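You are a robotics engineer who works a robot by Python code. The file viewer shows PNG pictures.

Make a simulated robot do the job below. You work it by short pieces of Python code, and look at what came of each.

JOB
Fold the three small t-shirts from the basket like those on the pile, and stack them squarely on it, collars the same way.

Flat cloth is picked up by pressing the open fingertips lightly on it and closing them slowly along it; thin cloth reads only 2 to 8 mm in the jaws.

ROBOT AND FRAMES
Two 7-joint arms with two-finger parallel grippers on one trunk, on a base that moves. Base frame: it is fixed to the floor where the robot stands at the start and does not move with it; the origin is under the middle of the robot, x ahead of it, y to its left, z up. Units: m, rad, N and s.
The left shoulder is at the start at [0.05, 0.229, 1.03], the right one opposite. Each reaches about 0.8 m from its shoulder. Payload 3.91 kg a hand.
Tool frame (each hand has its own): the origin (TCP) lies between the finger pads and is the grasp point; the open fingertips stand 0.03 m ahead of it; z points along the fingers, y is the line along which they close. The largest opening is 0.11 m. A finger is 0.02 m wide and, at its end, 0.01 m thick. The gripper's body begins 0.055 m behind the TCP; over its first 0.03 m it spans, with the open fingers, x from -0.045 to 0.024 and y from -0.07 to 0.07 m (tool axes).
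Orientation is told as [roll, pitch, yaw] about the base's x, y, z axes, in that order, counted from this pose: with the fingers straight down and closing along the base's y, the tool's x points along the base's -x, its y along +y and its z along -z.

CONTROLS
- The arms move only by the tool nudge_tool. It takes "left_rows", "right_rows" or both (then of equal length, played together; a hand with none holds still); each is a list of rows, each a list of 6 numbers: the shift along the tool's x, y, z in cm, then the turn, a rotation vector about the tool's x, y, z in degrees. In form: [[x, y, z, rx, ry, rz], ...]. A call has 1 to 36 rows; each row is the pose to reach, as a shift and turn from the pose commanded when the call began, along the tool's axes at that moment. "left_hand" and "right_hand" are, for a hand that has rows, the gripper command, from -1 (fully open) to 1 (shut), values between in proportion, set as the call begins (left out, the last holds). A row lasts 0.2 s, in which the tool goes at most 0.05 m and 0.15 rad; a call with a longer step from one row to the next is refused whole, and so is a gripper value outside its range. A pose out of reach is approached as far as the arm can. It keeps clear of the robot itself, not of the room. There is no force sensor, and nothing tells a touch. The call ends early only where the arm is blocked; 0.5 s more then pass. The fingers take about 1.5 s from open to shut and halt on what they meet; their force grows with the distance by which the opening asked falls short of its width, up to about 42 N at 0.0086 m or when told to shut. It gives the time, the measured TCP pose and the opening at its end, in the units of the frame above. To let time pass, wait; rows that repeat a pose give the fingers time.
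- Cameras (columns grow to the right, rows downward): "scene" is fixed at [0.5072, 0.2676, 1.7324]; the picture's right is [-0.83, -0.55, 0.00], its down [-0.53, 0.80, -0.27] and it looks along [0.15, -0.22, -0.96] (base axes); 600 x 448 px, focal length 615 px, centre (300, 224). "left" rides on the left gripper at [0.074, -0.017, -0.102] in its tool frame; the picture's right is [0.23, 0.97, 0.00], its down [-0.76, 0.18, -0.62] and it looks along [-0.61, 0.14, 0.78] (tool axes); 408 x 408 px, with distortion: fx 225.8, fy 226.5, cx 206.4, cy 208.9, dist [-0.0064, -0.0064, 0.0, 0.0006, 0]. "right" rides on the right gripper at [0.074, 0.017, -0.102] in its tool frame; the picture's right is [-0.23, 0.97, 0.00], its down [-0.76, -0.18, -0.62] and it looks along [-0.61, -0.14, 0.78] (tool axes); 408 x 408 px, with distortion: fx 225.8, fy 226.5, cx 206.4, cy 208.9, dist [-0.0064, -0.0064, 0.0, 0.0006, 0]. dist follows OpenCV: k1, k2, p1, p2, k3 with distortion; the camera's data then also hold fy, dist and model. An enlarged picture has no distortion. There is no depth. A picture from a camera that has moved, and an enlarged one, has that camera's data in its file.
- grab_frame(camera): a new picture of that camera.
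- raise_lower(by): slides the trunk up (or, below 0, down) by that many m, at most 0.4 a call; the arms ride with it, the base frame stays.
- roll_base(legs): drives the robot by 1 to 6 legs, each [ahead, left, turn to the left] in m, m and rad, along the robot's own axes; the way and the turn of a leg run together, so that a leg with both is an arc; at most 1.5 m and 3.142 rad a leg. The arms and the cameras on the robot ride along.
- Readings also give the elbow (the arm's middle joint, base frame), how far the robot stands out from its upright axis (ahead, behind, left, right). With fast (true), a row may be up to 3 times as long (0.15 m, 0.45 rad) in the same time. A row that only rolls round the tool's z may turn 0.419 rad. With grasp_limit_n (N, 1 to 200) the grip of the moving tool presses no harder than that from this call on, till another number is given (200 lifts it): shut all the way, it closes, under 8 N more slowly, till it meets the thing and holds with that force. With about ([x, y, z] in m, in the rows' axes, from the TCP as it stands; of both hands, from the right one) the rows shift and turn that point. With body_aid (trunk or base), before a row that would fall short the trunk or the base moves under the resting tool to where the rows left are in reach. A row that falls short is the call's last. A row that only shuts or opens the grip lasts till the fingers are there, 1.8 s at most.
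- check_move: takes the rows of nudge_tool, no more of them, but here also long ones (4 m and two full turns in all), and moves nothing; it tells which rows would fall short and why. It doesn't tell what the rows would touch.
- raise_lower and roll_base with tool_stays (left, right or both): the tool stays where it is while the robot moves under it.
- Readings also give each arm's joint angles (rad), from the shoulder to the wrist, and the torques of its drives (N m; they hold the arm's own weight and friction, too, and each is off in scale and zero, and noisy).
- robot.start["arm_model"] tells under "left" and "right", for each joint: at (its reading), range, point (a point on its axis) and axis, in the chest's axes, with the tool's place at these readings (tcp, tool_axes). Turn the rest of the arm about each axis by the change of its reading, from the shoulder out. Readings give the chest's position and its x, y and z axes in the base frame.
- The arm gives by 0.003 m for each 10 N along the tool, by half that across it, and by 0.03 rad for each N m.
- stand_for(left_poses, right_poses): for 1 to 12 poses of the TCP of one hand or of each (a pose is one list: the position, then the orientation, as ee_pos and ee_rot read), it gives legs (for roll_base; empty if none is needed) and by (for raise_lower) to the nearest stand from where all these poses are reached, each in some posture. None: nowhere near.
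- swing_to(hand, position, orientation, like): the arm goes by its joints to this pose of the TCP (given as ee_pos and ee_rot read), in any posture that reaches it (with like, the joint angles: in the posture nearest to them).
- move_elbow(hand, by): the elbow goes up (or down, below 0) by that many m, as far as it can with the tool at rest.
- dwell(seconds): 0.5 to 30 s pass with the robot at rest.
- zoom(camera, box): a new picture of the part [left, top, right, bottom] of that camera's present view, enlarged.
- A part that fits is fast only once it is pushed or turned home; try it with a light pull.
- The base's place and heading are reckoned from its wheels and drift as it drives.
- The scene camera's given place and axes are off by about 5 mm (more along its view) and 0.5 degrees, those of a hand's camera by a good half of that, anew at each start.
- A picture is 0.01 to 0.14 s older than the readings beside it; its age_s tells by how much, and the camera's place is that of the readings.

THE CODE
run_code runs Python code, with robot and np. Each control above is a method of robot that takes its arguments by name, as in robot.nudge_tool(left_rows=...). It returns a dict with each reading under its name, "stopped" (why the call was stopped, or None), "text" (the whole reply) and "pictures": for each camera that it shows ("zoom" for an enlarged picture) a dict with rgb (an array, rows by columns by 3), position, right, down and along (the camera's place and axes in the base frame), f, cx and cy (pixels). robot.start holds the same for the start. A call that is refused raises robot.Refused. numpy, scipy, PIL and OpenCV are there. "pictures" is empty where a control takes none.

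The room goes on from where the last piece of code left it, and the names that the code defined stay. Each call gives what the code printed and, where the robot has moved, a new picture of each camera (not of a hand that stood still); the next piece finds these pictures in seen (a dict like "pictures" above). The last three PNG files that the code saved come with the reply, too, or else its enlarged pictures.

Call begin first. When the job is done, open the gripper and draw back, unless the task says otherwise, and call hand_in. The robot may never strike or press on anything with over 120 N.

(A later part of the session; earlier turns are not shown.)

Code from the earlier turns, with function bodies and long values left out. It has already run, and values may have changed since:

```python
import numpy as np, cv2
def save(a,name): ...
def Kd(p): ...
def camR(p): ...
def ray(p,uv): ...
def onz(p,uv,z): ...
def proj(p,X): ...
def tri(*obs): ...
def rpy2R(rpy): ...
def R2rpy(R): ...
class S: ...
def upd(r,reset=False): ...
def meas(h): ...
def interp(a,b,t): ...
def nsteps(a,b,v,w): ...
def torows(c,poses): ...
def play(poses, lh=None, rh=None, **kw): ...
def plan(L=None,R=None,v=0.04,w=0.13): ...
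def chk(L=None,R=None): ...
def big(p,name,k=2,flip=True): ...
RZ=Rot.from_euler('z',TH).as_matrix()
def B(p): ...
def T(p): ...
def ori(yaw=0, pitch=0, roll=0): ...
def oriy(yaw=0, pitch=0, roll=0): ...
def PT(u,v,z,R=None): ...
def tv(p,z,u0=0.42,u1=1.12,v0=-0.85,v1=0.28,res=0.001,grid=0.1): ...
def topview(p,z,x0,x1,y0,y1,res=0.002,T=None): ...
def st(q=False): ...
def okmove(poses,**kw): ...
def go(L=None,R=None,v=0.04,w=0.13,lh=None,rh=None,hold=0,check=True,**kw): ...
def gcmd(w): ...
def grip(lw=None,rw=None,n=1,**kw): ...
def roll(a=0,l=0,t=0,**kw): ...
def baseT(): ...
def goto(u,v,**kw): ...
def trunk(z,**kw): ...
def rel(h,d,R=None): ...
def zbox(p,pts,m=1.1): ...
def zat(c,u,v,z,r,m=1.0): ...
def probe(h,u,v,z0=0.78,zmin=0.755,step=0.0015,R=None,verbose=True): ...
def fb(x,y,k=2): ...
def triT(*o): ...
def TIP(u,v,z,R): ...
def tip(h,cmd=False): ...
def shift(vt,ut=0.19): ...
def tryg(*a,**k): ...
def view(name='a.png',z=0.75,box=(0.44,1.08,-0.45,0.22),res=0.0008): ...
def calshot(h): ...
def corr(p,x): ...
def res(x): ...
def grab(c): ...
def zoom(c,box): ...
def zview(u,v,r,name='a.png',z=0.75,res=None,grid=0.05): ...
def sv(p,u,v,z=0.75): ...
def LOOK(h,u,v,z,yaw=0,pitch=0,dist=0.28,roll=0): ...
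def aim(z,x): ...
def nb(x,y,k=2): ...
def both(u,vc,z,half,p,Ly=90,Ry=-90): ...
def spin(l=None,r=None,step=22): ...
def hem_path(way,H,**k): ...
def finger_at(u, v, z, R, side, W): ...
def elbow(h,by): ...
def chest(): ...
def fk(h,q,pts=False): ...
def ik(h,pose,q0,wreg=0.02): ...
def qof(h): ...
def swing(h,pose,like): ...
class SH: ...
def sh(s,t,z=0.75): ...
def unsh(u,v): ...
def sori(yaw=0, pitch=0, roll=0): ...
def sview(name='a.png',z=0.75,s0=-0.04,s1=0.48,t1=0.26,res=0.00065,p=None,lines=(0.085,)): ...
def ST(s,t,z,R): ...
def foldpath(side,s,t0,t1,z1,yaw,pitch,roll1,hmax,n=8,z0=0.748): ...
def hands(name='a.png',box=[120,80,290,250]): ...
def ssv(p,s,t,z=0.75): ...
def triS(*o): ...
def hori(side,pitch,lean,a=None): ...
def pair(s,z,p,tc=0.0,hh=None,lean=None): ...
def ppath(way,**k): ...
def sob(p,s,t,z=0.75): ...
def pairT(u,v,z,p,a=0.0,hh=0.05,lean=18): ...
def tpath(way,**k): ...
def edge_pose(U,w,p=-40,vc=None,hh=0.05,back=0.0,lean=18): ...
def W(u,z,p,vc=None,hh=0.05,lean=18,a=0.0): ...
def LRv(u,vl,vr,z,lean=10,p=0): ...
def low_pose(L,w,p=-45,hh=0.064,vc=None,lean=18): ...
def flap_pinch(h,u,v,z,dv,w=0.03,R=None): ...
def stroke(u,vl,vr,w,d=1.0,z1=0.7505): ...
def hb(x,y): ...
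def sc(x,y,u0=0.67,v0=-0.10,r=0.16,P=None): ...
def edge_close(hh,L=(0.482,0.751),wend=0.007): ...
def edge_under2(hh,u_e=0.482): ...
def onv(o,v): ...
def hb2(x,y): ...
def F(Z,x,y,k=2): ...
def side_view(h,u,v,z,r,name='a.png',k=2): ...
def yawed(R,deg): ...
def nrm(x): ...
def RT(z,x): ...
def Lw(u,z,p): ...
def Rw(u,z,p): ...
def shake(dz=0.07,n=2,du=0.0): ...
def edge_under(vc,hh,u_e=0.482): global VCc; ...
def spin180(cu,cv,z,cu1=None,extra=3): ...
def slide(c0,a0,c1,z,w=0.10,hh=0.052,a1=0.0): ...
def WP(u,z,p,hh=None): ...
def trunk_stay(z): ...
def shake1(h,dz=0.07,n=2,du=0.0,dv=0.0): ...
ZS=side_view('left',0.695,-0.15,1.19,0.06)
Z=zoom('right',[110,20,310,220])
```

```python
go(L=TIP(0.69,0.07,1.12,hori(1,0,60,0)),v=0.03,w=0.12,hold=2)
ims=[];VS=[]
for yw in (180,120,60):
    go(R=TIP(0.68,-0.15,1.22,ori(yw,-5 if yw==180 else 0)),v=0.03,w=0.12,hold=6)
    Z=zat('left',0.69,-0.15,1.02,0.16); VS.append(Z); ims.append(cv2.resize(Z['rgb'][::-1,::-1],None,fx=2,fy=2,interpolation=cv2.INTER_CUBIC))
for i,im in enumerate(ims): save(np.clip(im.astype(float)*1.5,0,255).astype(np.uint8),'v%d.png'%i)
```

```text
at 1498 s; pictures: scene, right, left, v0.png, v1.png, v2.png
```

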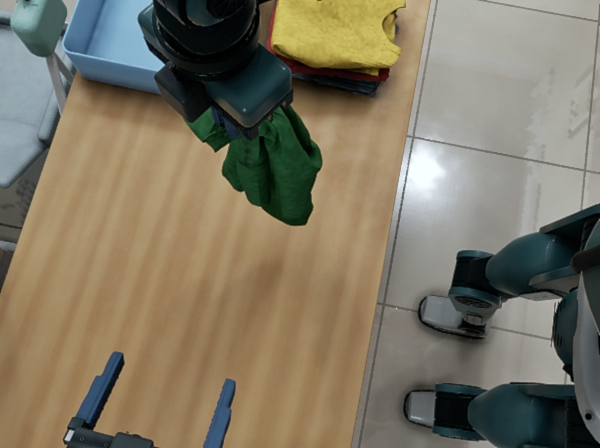

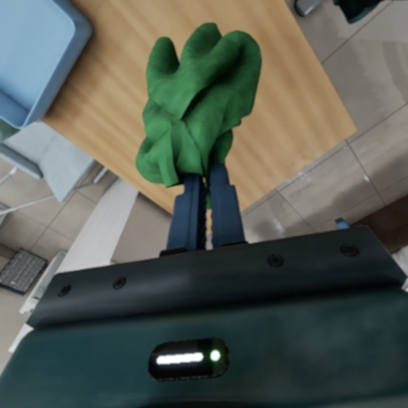

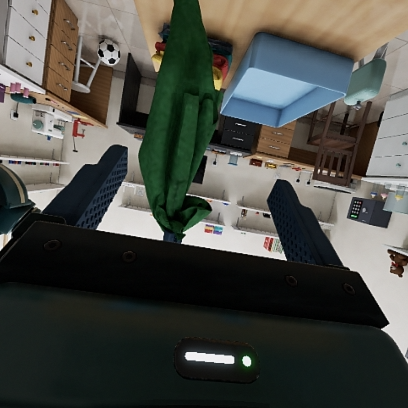

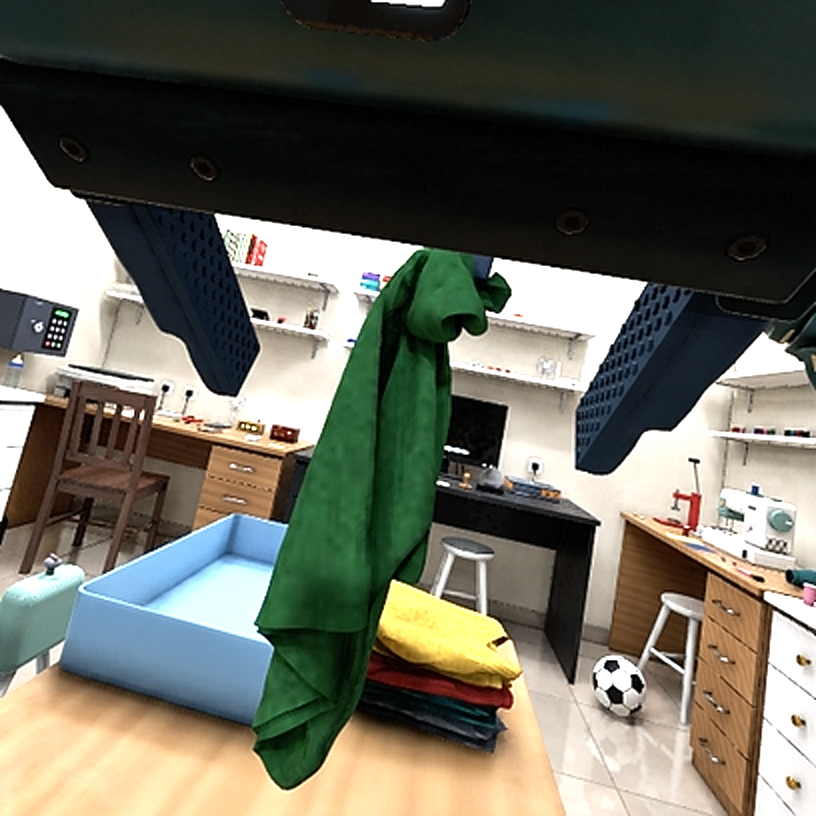

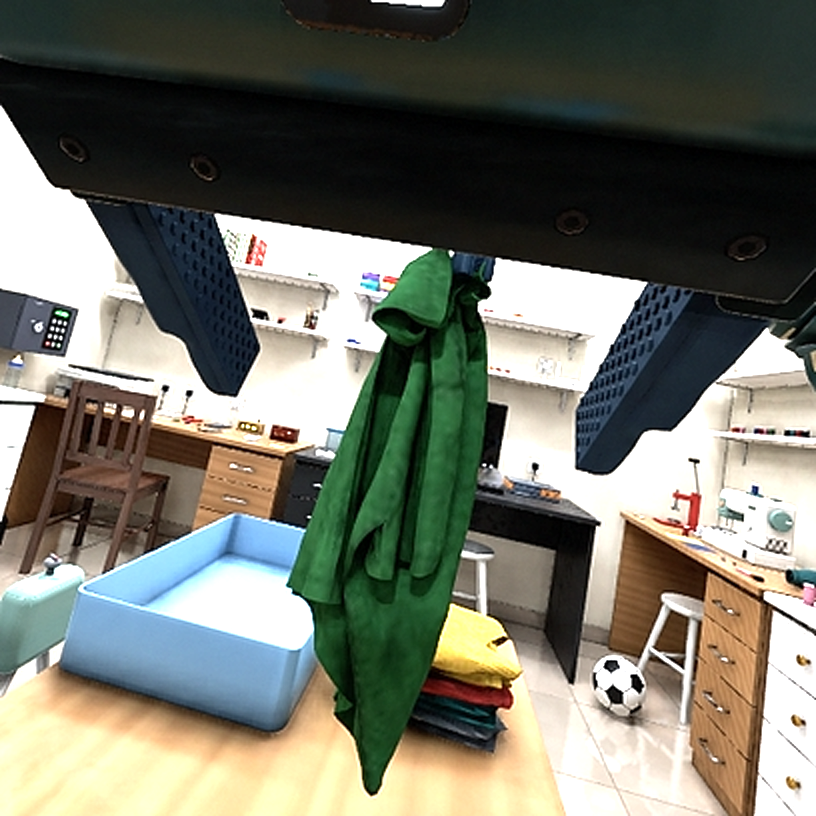

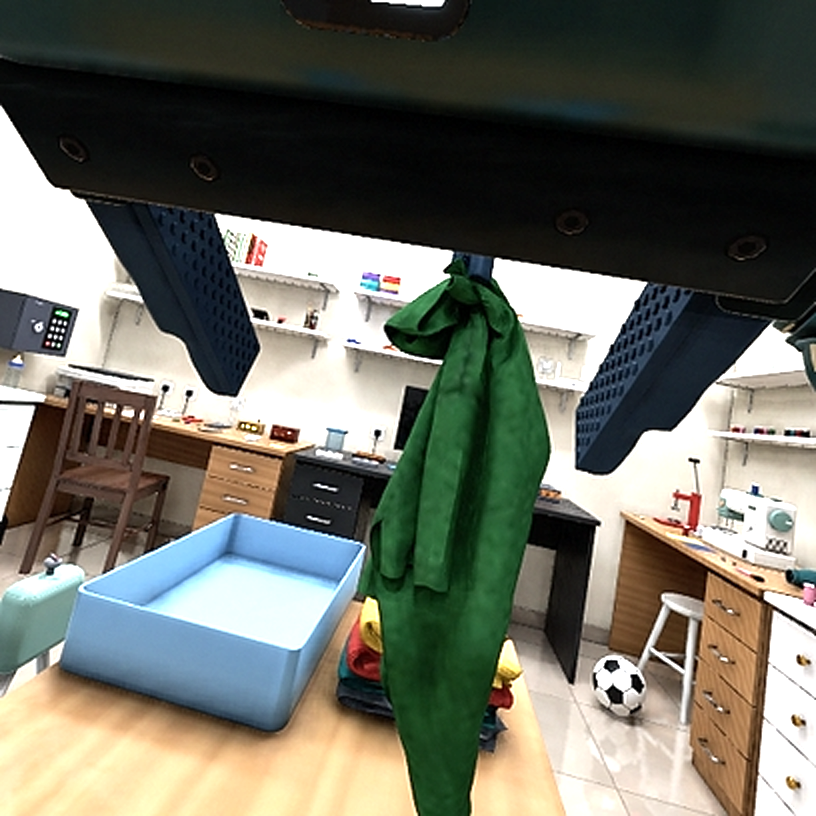

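```python
VS=[];ims=[]
for u in (0.64,0.74):
    go(L=TIP(u,-0.03,1.10,hori(1,0,62,np.radians(25 if u<0.69 else -20))),v=0.03,w=0.12,hold=4)
    Z=zat('left',0.69,-0.14,1.08,0.085); VS.append(Z); ims.append(cv2.resize(Z['rgb'][::-1,::-1],None,fx=2,fy=2,interpolation=cv2.INTER_CUBIC))
for i,im in enumerate(ims): save(np.clip(im.astype(float)*1.6,0,255).astype(np.uint8),'v%d.png'%i)
print(tip('right'))
```

```text
[ 0.6793 -0.1484  1.2218]
at 1503 s; pictures: scene, left, v0.png, v1.png
```

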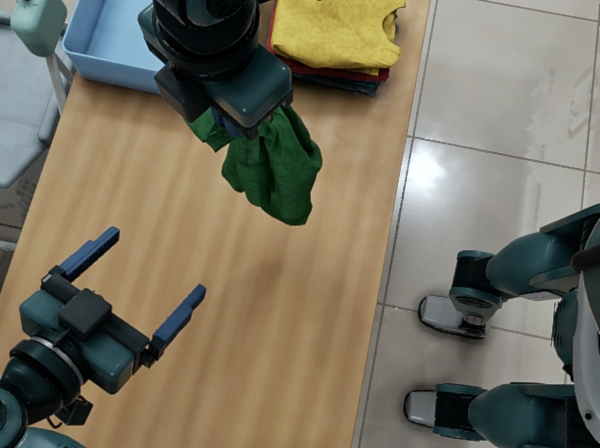

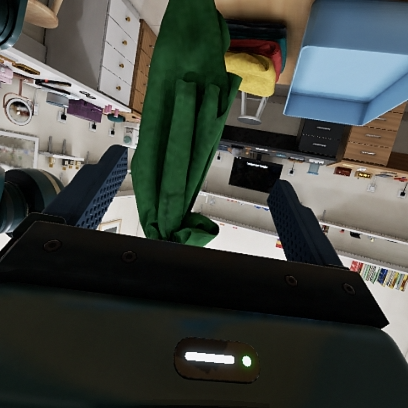

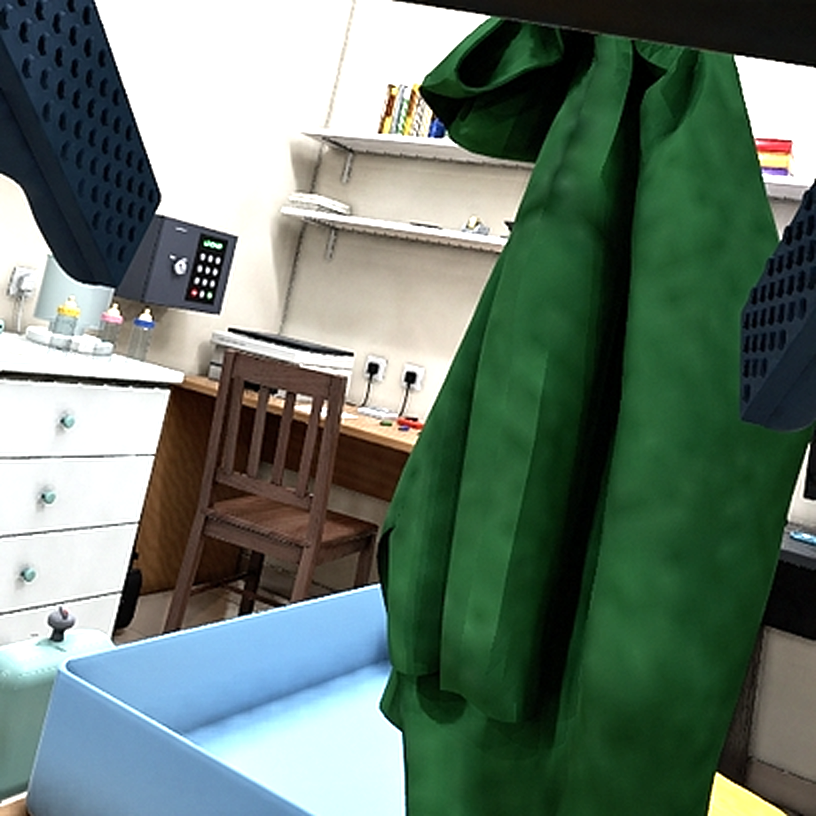

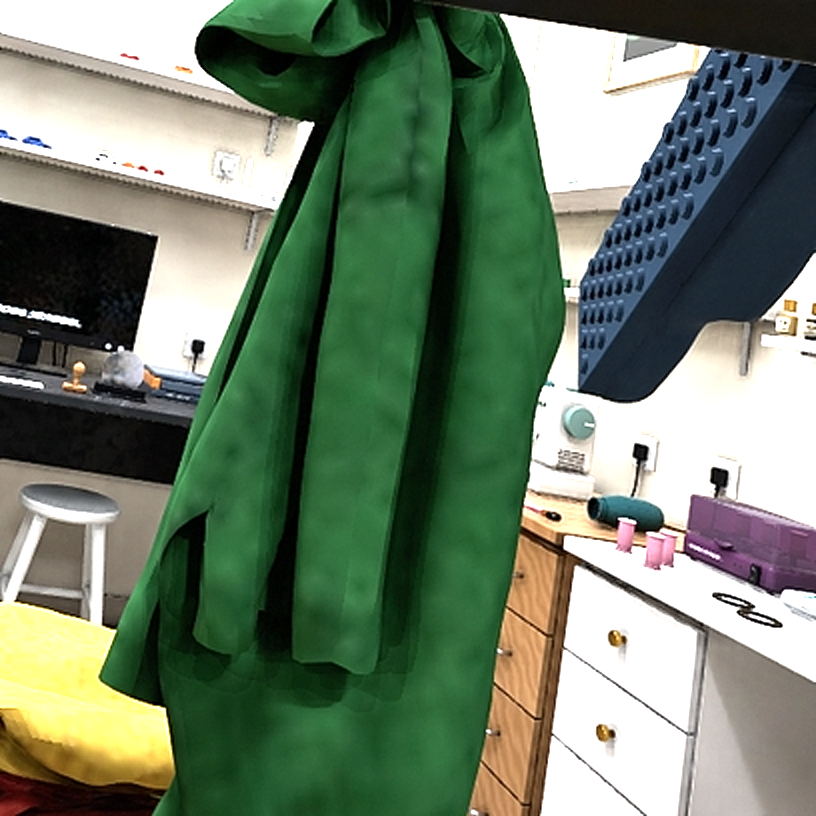

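```python
go(R=TIP(0.68,-0.15,1.33,ori(120,-10)),L=TIP(0.66,-0.01,1.02,hori(1,0,62,np.radians(15))),v=0.03,w=0.12,hold=6)
VS=[];ims=[]
for u,a in ((0.66,15),(0.76,-20)):
    go(L=TIP(u,-0.02,1.02,hori(1,0,62,np.radians(a))),v=0.03,w=0.12,hold=4)
    Z=zat('left',0.70,-0.17,1.02,0.09); VS.append(Z); ims.append(cv2.resize(Z['rgb'][::-1,::-1],None,fx=2,fy=2,interpolation=cv2.INTER_CUBIC))
for i,im in enumerate(ims): save(np.clip(im.astype(float)*1.6,0,255).astype(np.uint8),'v%d.png'%i)
print(tip('right'))
```

```text
[ 0.6788 -0.1487  1.33  ]
at 1509 s; pictures: scene, right, left, v0.png, v1.png
```

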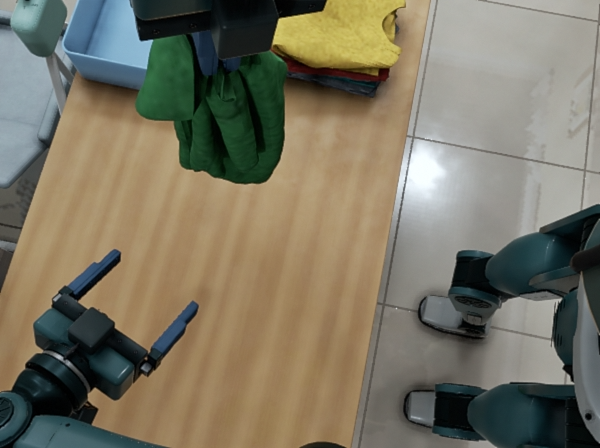

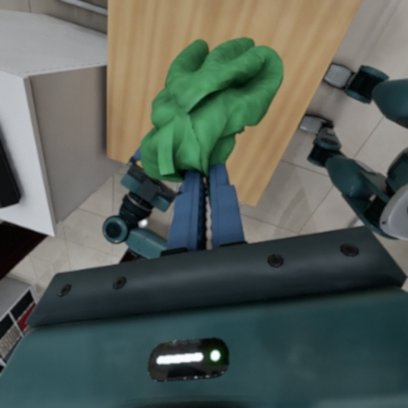

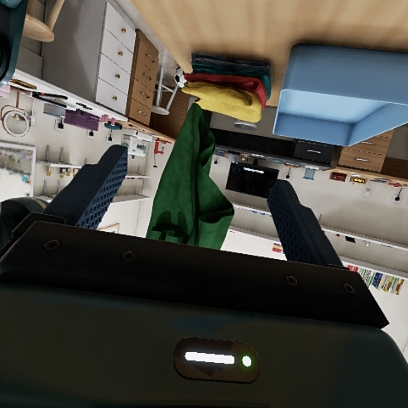

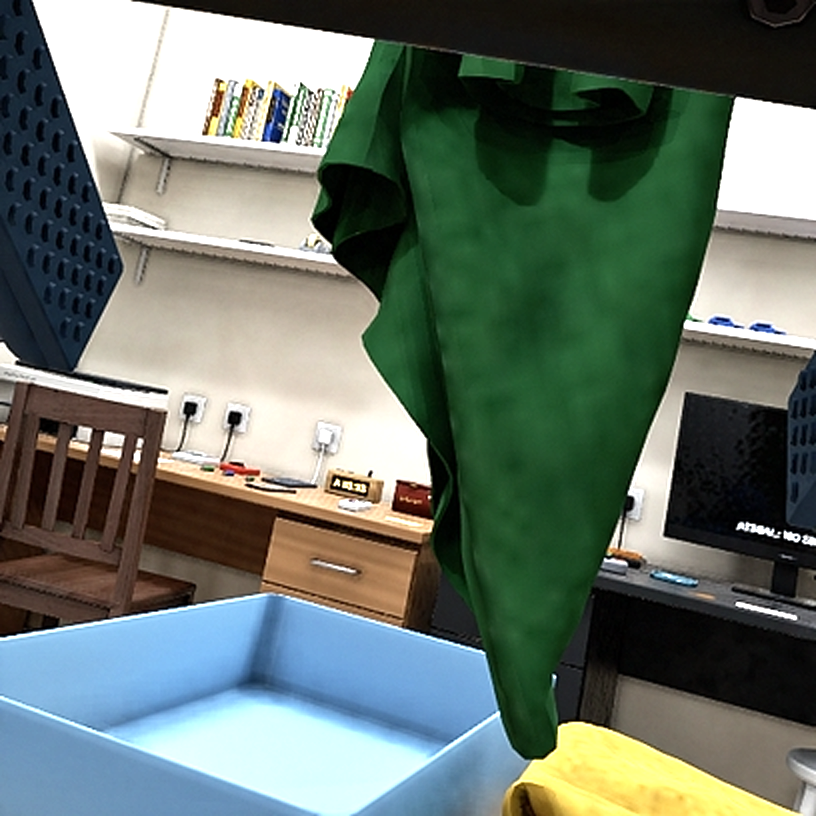

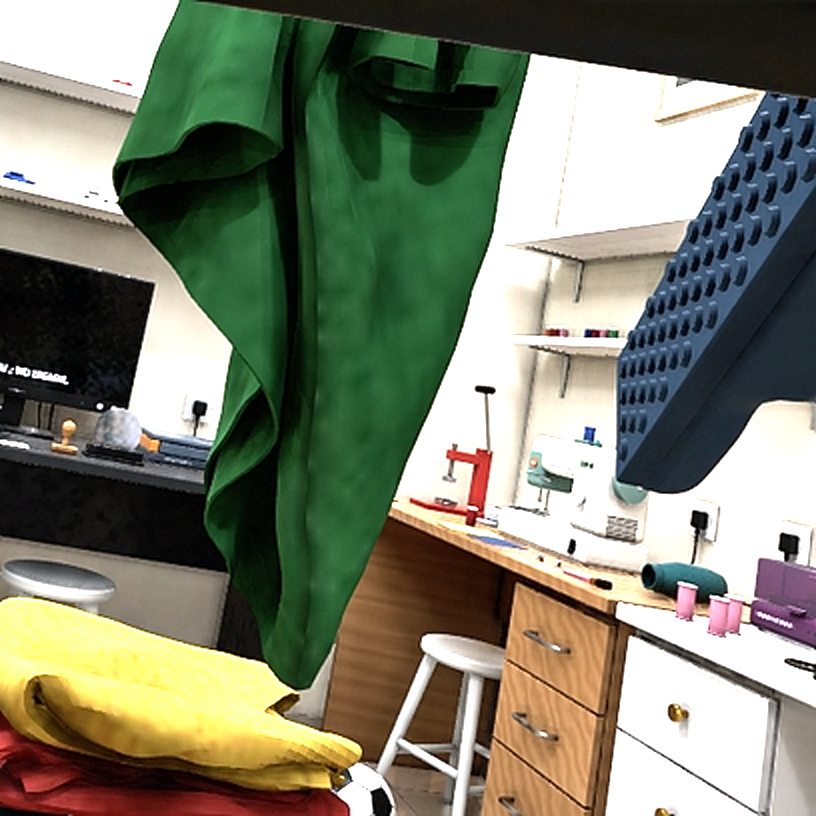

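```python
go(R=TIP(0.68,-0.15,1.22,ori(62,0)),L=TIP(0.66,-0.02,1.13,hori(1,0,62,np.radians(15))),v=0.025,w=0.10,hold=8)
VS=[];ims=[]
for u,a in ((0.645,22),(0.74,-20)):
    go(L=TIP(u,-0.03,1.14,hori(1,0,62,np.radians(a))),v=0.03,w=0.12,hold=4)
    Z=zat('left',0.685,-0.13,1.11,0.085); VS.append(Z); ims.append(cv2.resize(Z['rgb'][::-1,::-1],None,fx=2,fy=2,interpolation=cv2.INTER_CUBIC))
for i,im in enumerate(ims): save(np.clip(im.astype(float)*1.7,0,255).astype(np.uint8),'v%d.png'%i)
Zs=zat('scene',0.68,-0.15,1.12,0.07); save(np.clip(Zs['rgb']*1.5,0,255).astype(np.uint8),'s.png')
print(tip('right'))
```

```text
[ 0.6806 -0.1488  1.2212]
at 1518 s; pictures: scene, right, left, v0.png, v1.png, s.png
```

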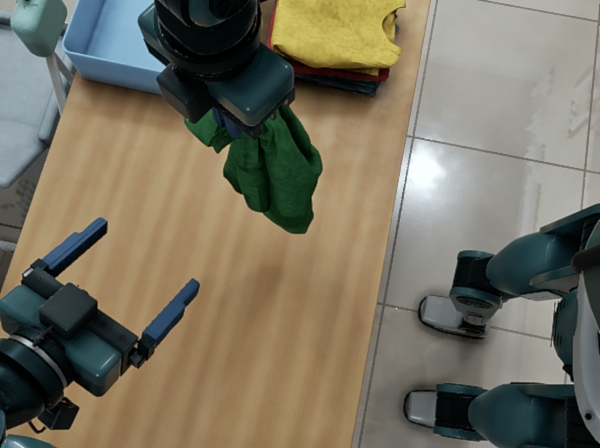

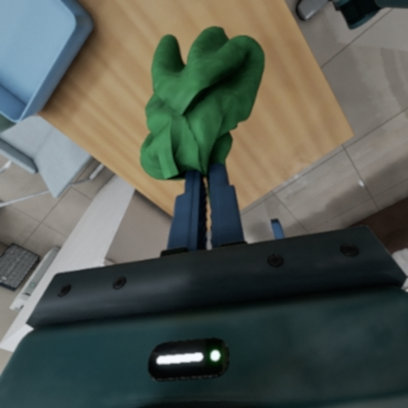

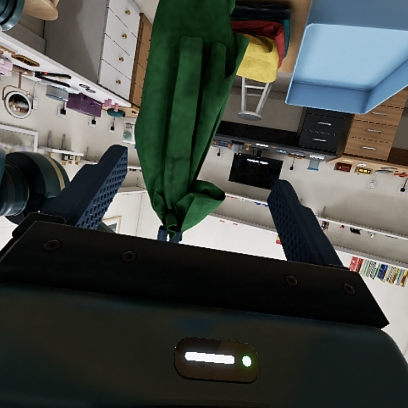

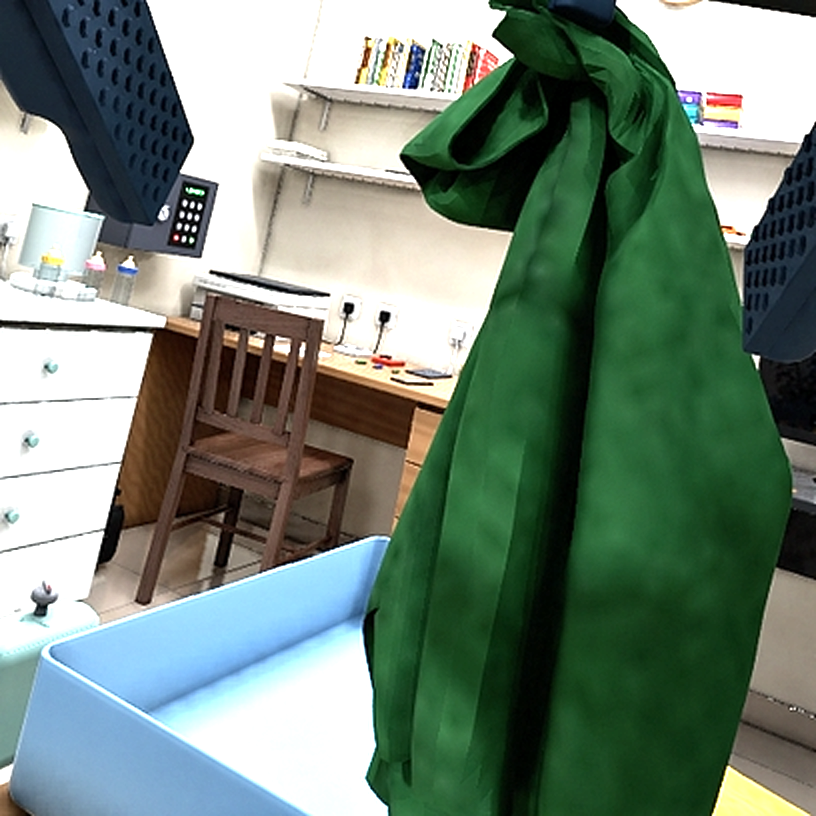

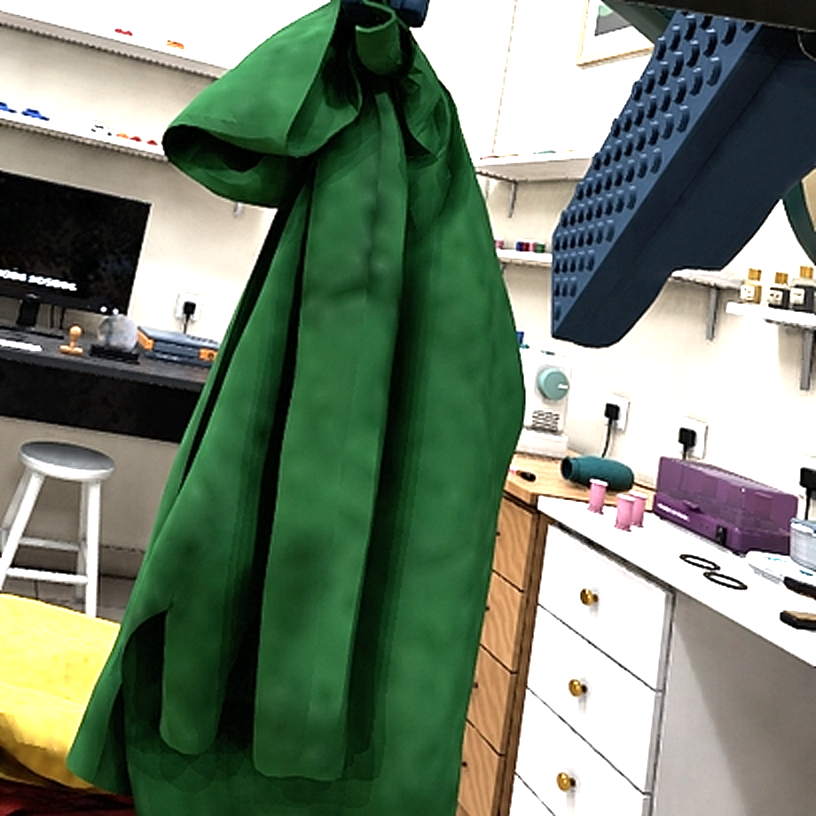

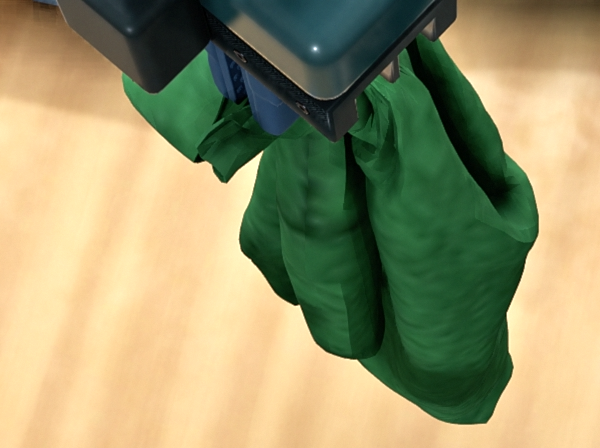

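```python
print(triT(F(VS[0],533,297),F(VS[1],368,292)))
print(triT(F(VS[0],533,297),F(VS[1],368,292),(Zs,(310,228))))
print(triT(F(VS[1],305,779),(Zs,(340,357))))
print(triT(F(VS[0],574,100),F(VS[1],378,95)))
print('edges',[np.round(onv(F(VS[1],x,y),-0.135),3) for x,y in [(300,290),(400,290),(282,450),(382,450)]])
print('edges0',[np.round(onv(F(VS[0],x,y),-0.135),3) for x,y in [(490,300),(598,300),(455,450),(580,450)]])
```

```text
(array([ 0.6687, -0.1373,  1.135 ]), [0.0, 0.0])
(array([ 0.6708, -0.1396,  1.1354]), [0.0012, 0.0028, 0.0038])
(array([ 0.6681, -0.1316,  1.0068]), [0.0034, 0.0034])
(array([ 0.6718, -0.1504,  1.1965]), [0.0004, 0.0004])
edges [array([ 0.69 , -0.135,  1.132]), array([ 0.66 , -0.135,  1.137]), array([ 0.687, -0.135,  1.087]), array([ 0.657, -0.135,  1.091])]
edges0 [array([ 0.681, -0.135,  1.132]), array([ 0.649, -0.135,  1.138]), array([ 0.683, -0.135,  1.089]), array([ 0.647, -0.135,  1.099])]
at 1518 s; pictures: none, as the robot has not moved
```

```python
RL=hori(1,0,78,np.radians(-8))
go(L=TIP(0.679,-0.075,1.155,RL),v=0.03,w=0.12,lh=gcmd(0.036),hold=4)
go(L=TIP(0.671,-0.128,1.144,RL),v=0.012,hold=2)
Z=zoom('left',[126,90,286,250]); a=np.clip(cv2.resize(Z['rgb'][::-1,::-1],None,fx=2,fy=2,interpolation=cv2.INTER_CUBIC)*1.7,0,255).astype(np.uint8); save(a,'a.png')
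Zs=zat('scene',0.68,-0.15,1.12,0.07); save(np.clip(Zs['rgb']*1.5,0,255).astype(np.uint8),'s.png'); print(tip('left'))
```

```text
[ 0.6697 -0.1285  1.1475]
at 1521 s; pictures: scene, left, a.png, s.png
```

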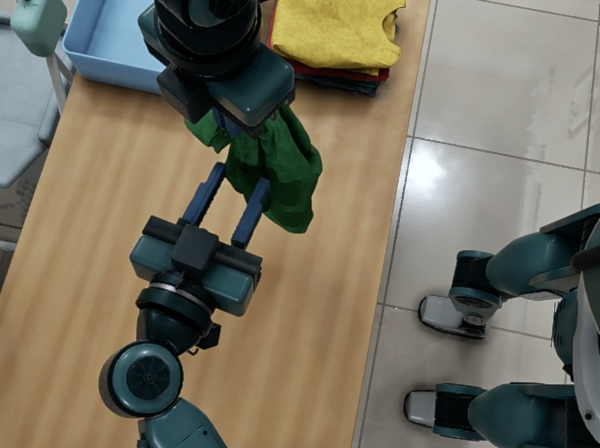

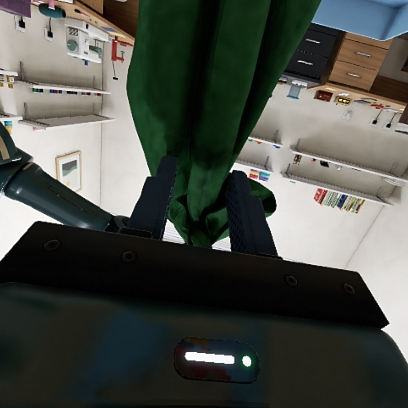

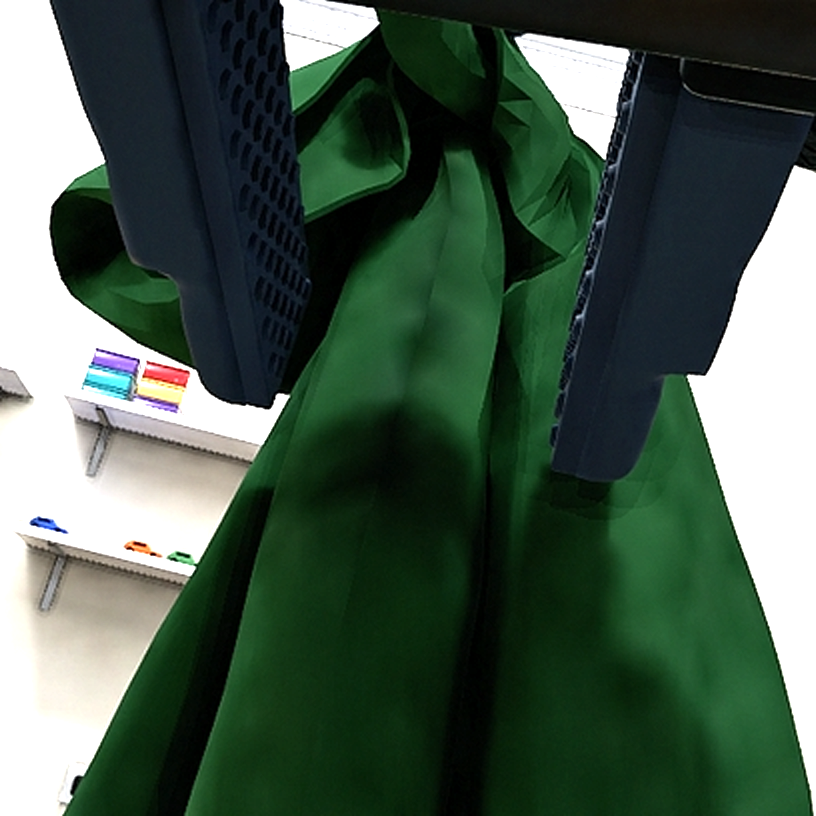

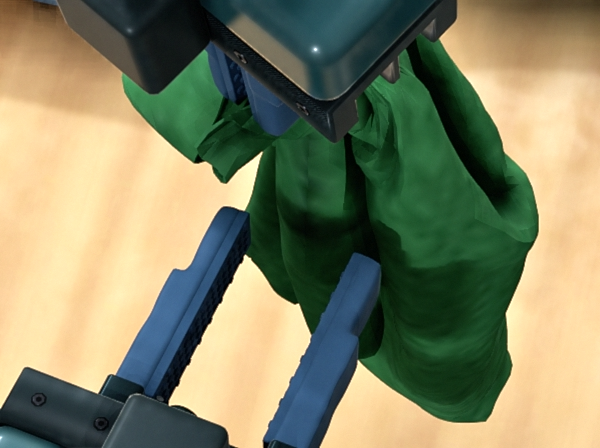

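```python
go(L=TIP(0.6705,-0.158,1.137,RL),v=0.008,hold=3)
Z=zoom('left',[126,90,286,250]); a=np.clip(cv2.resize(Z['rgb'][::-1,::-1],None,fx=2,fy=2,interpolation=cv2.INTER_CUBIC)*1.9,0,255).astype(np.uint8)
Zs=zat('scene',0.68,-0.15,1.12,0.07); s0=np.clip(Zs['rgb']*1.5,0,255).astype(np.uint8)
go(L=TIP(0.6705,-0.158,1.137,RL),lh=1,hold=6,grasp_limit_n=20); print(S.last['left_grip_width'])
go(L=TIP(0.68,-0.12,1.15,RL),v=0.01,hold=3); print(S.last['left_grip_width'])
Z=zoom('left',[126,90,286,250]); b=np.clip(cv2.resize(Z['rgb'][::-1,::-1],None,fx=2,fy=2,interpolation=cv2.INTER_CUBIC)*1.9,0,255).astype(np.uint8)
save(np.hstack([a,b]),'a.png')
Zs=zat('scene',0.68,-0.15,1.12,0.07); save(np.hstack([s0,np.clip(Zs['rgb']*1.5,0,255).astype(np.uint8)]),'s.png')
```

```text
0.0025
0.0025
at 1528 s; pictures: scene, left, a.png, s.png
```

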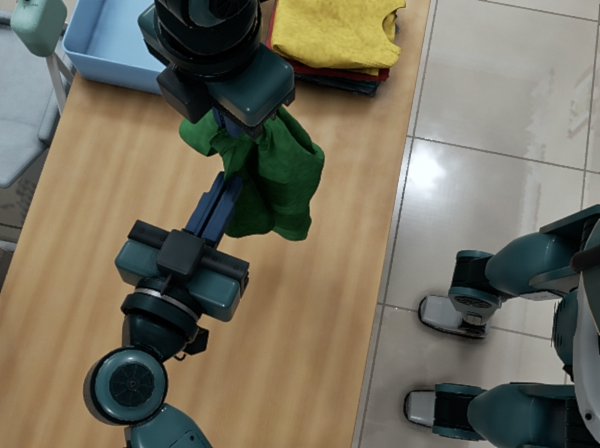

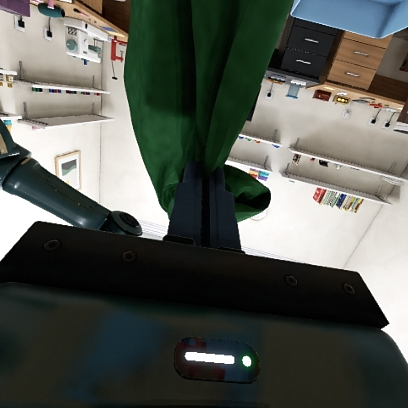

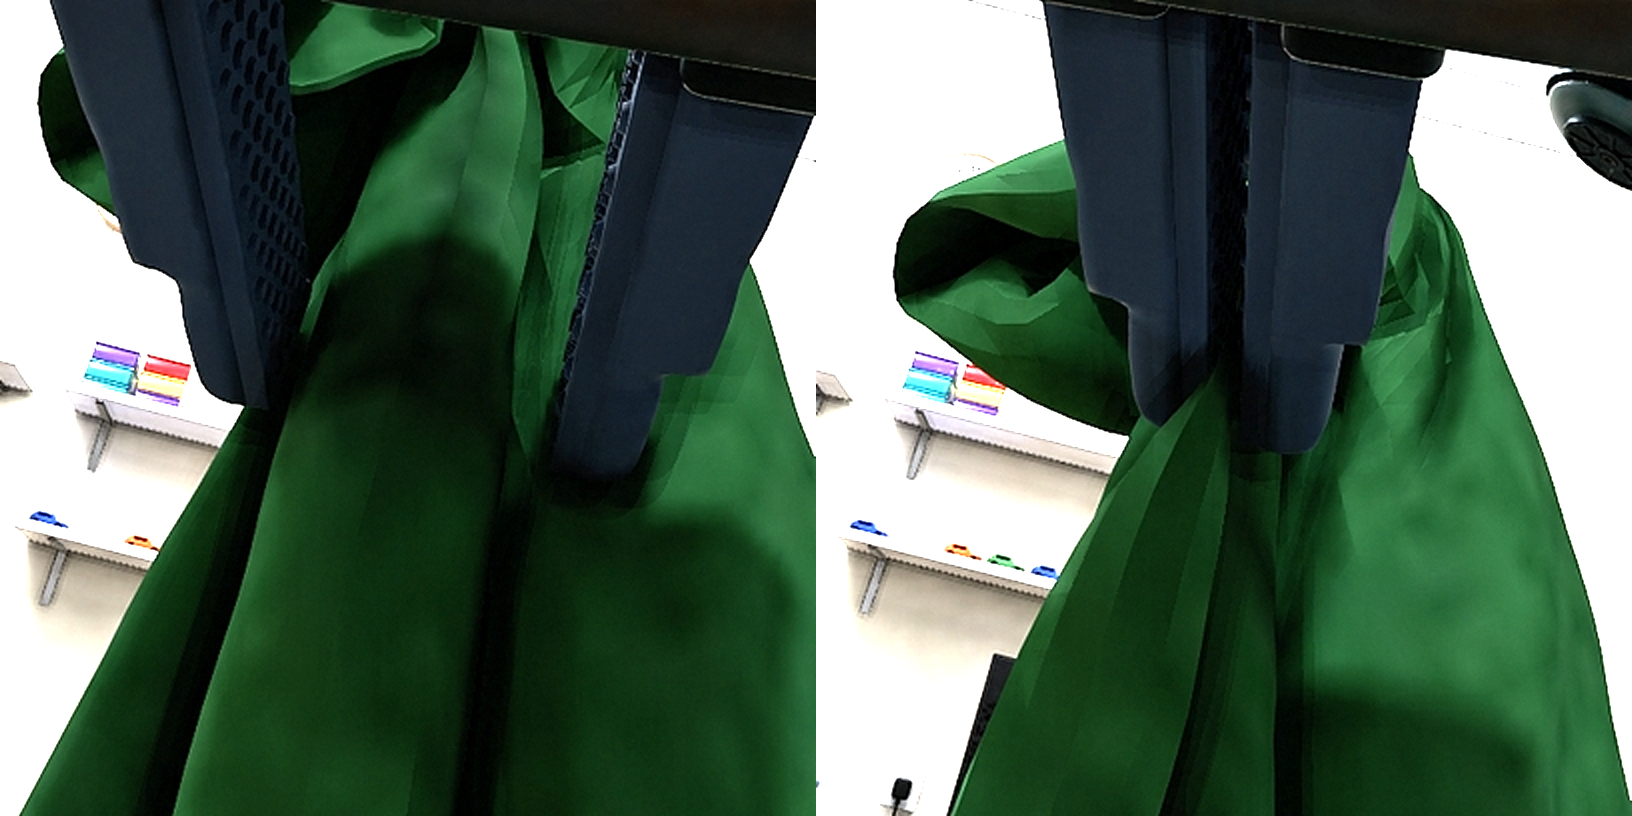

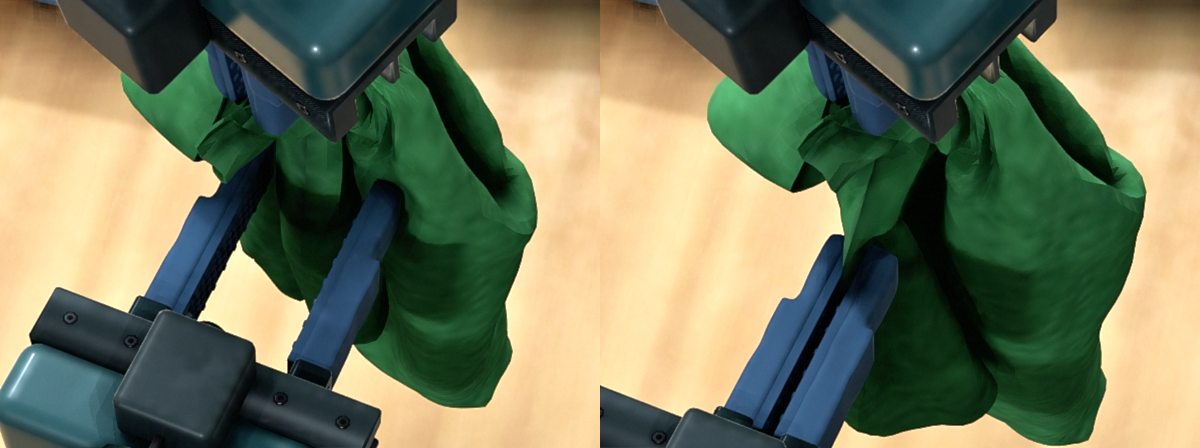

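```python
go(L=TIP(0.68,-0.065,1.27,hori(1,0,55,np.radians(-4))),R=TIP(0.68,-0.125,1.30,hori(-1,0,10,np.radians(-20))),v=0.015,w=0.08,hold=2)
print(S.last['left_grip_width'],S.last['right_grip_width'])
go(R=TIP(0.68,-0.125,1.30,hori(-1,0,10,np.radians(-20))),rh=gcmd(0.07),hold=5,grasp_limit_n=200)
go(R=[TIP(0.68,-0.17,1.33,hori(-1,0,25,np.radians(-10))),TIP(0.68,-0.27,1.25,hori(-1,0,60,0))],v=0.03,w=0.12,hold=2)
go(L=TIP(0.68,-0.065,1.28,hori(1,0,25,0)),R=TIP(0.68,-0.30,1.18,hori(-1,0,62,0)),v=0.02,w=0.10,hold=6)
print(S.last['left_grip_width'])
ZS=zat('right',0.68,-0.07,1.08,0.2); save(np.clip(cv2.resize(ZS['rgb'][::-1,::-1],None,fx=2,fy=2,interpolation=cv2.INTER_CUBIC)*1.5,0,255).astype(np.uint8),'a.png')
```

```text
0.0025 0.0046
0.0025
at 1539 s; pictures: scene, right, left, a.png
```

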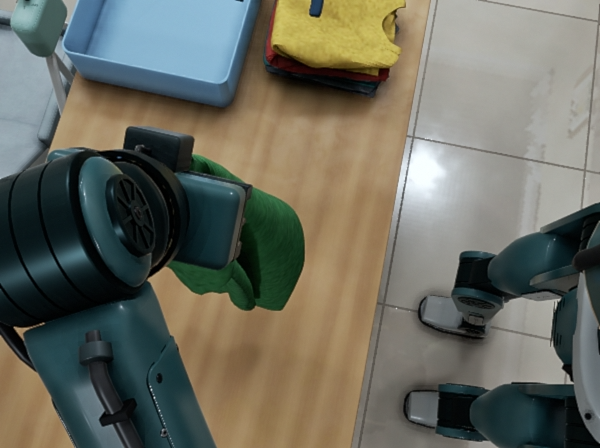

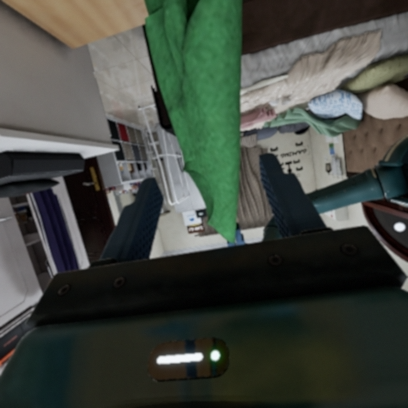

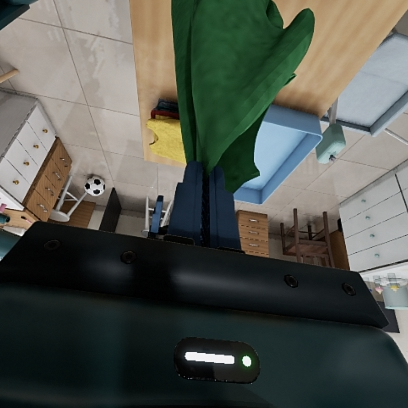

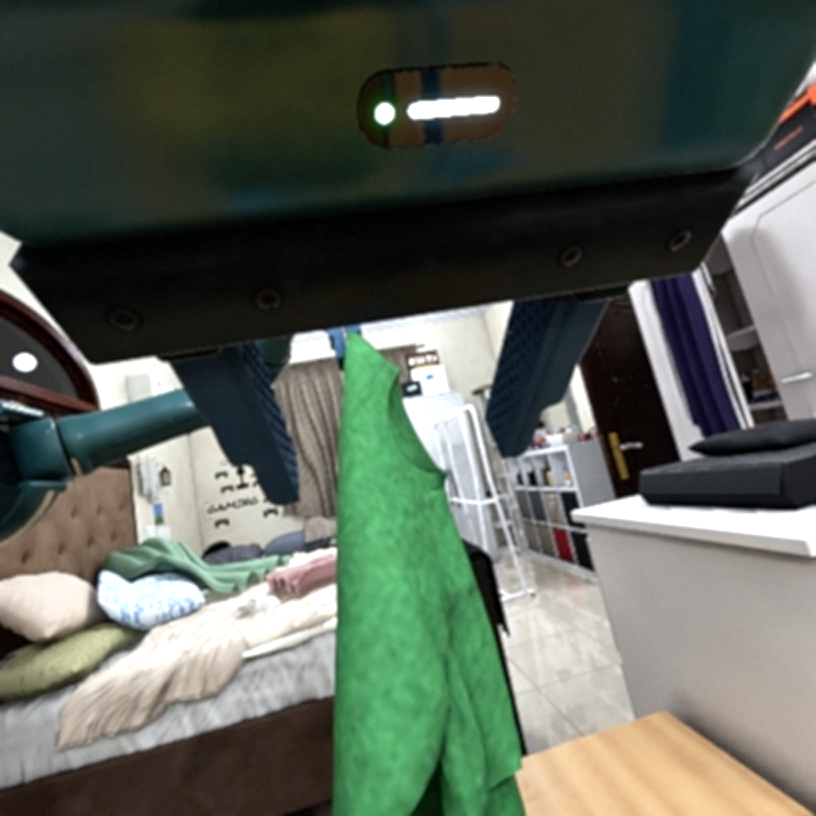

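```python
go(L=TIP(0.68,-0.065,1.28,hori(1,0,8,np.radians(-70))),R=TIP(0.68,-0.30,1.14,hori(-1,0,62,0)),v=0.02,w=0.09,hold=10)
def two_views(h,c,poses,r,gain=1.5):
    VS=[]
    for i,P in enumerate(poses):
        go(**{'L' if h=='left' else 'R':P},v=0.03,w=0.12,hold=4)
        Z=zat(h,*c,r); VS.append(Z)
        save(np.clip(cv2.resize(Z['rgb'][::-1,::-1],None,fx=2,fy=2,interpolation=cv2.INTER_CUBIC)*gain,0,255).astype(np.uint8),'v%d.png'%i)
    return VS
VS=two_views('right',(0.68,-0.11,1.10),[TIP(0.63,-0.23,1.13,hori(-1,0,62,np.radians(-22))),TIP(0.735,-0.23,1.13,hori(-1,0,62,np.radians(20)))],0.11,1.3)
print(tip('left'))
```

```text
[ 0.6789 -0.0655  1.2801]
at 1550 s; pictures: scene, right, left, v0.png, v1.png
```

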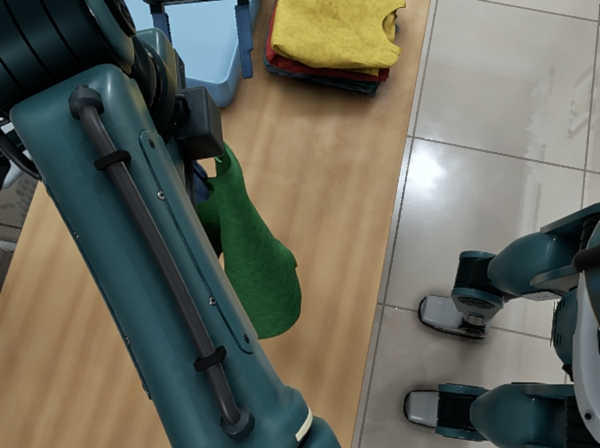

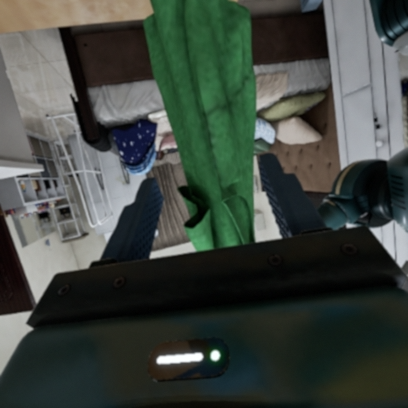

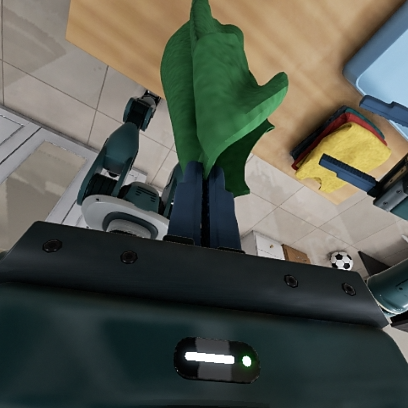

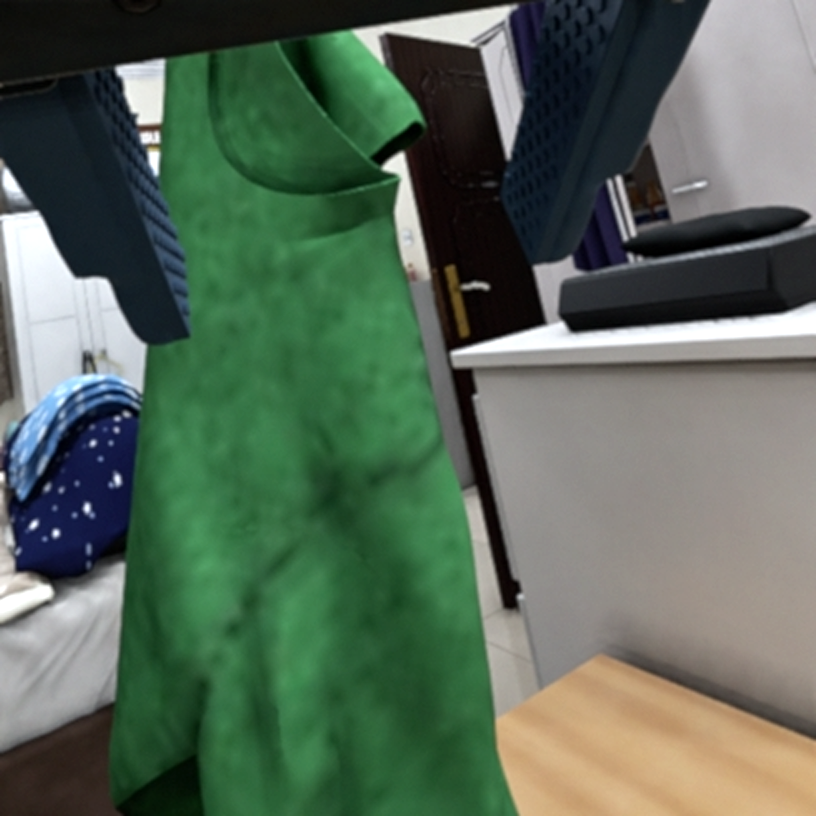

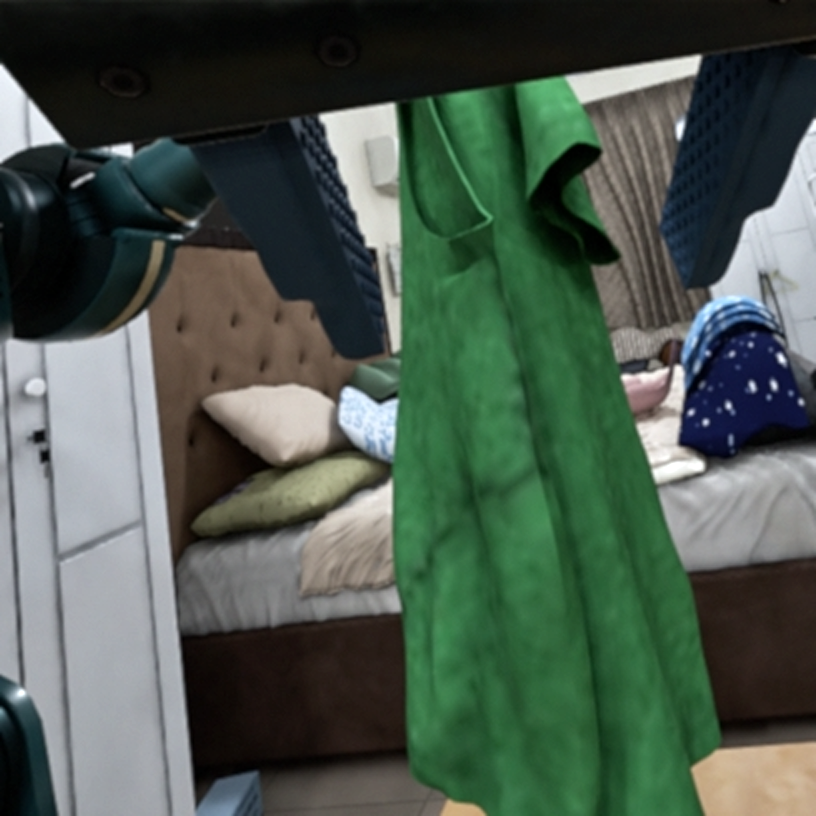

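```python
print(triT(F(VS[0],397,179),F(VS[1],490,222)))
print(triT(F(VS[0],443,445),F(VS[1],542,472)))
print(triT(F(VS[0],330,500),F(VS[1],470,508)))
print(triT(F(VS[0],230,630),F(VS[1],425,560)))
```

```text
(array([ 0.702 , -0.1353,  1.164 ]), [0.0004, 0.0004])
(array([ 0.7015, -0.1287,  1.0689]), [0.0008, 0.0008])
(array([ 0.6636, -0.1097,  1.0571]), [0.0013, 0.0013])
(array([ 0.6281, -0.0864,  1.027 ]), [0.0034, 0.0034])
at 1550 s; pictures: none, as the robot has not moved
```

```python
go(L=TIP(0.69,-0.055,1.28,hori(1,0,3,np.radians(-112))),R=TIP(0.70,-0.25,1.11,hori(-1,0,62,np.radians(10))),v=0.02,w=0.06,hold=10)
VS=two_views('right',(0.66,-0.11,1.10),[TIP(0.63,-0.22,1.11,hori(-1,0,62,np.radians(-15))),TIP(0.73,-0.21,1.11,hori(-1,0,62,np.radians(28)))],0.08,1.3)
print(tip('left'))
```

```text
[ 0.6885 -0.0549  1.2809]
at 1559 s; pictures: scene, right, left, v0.png, v1.png
```

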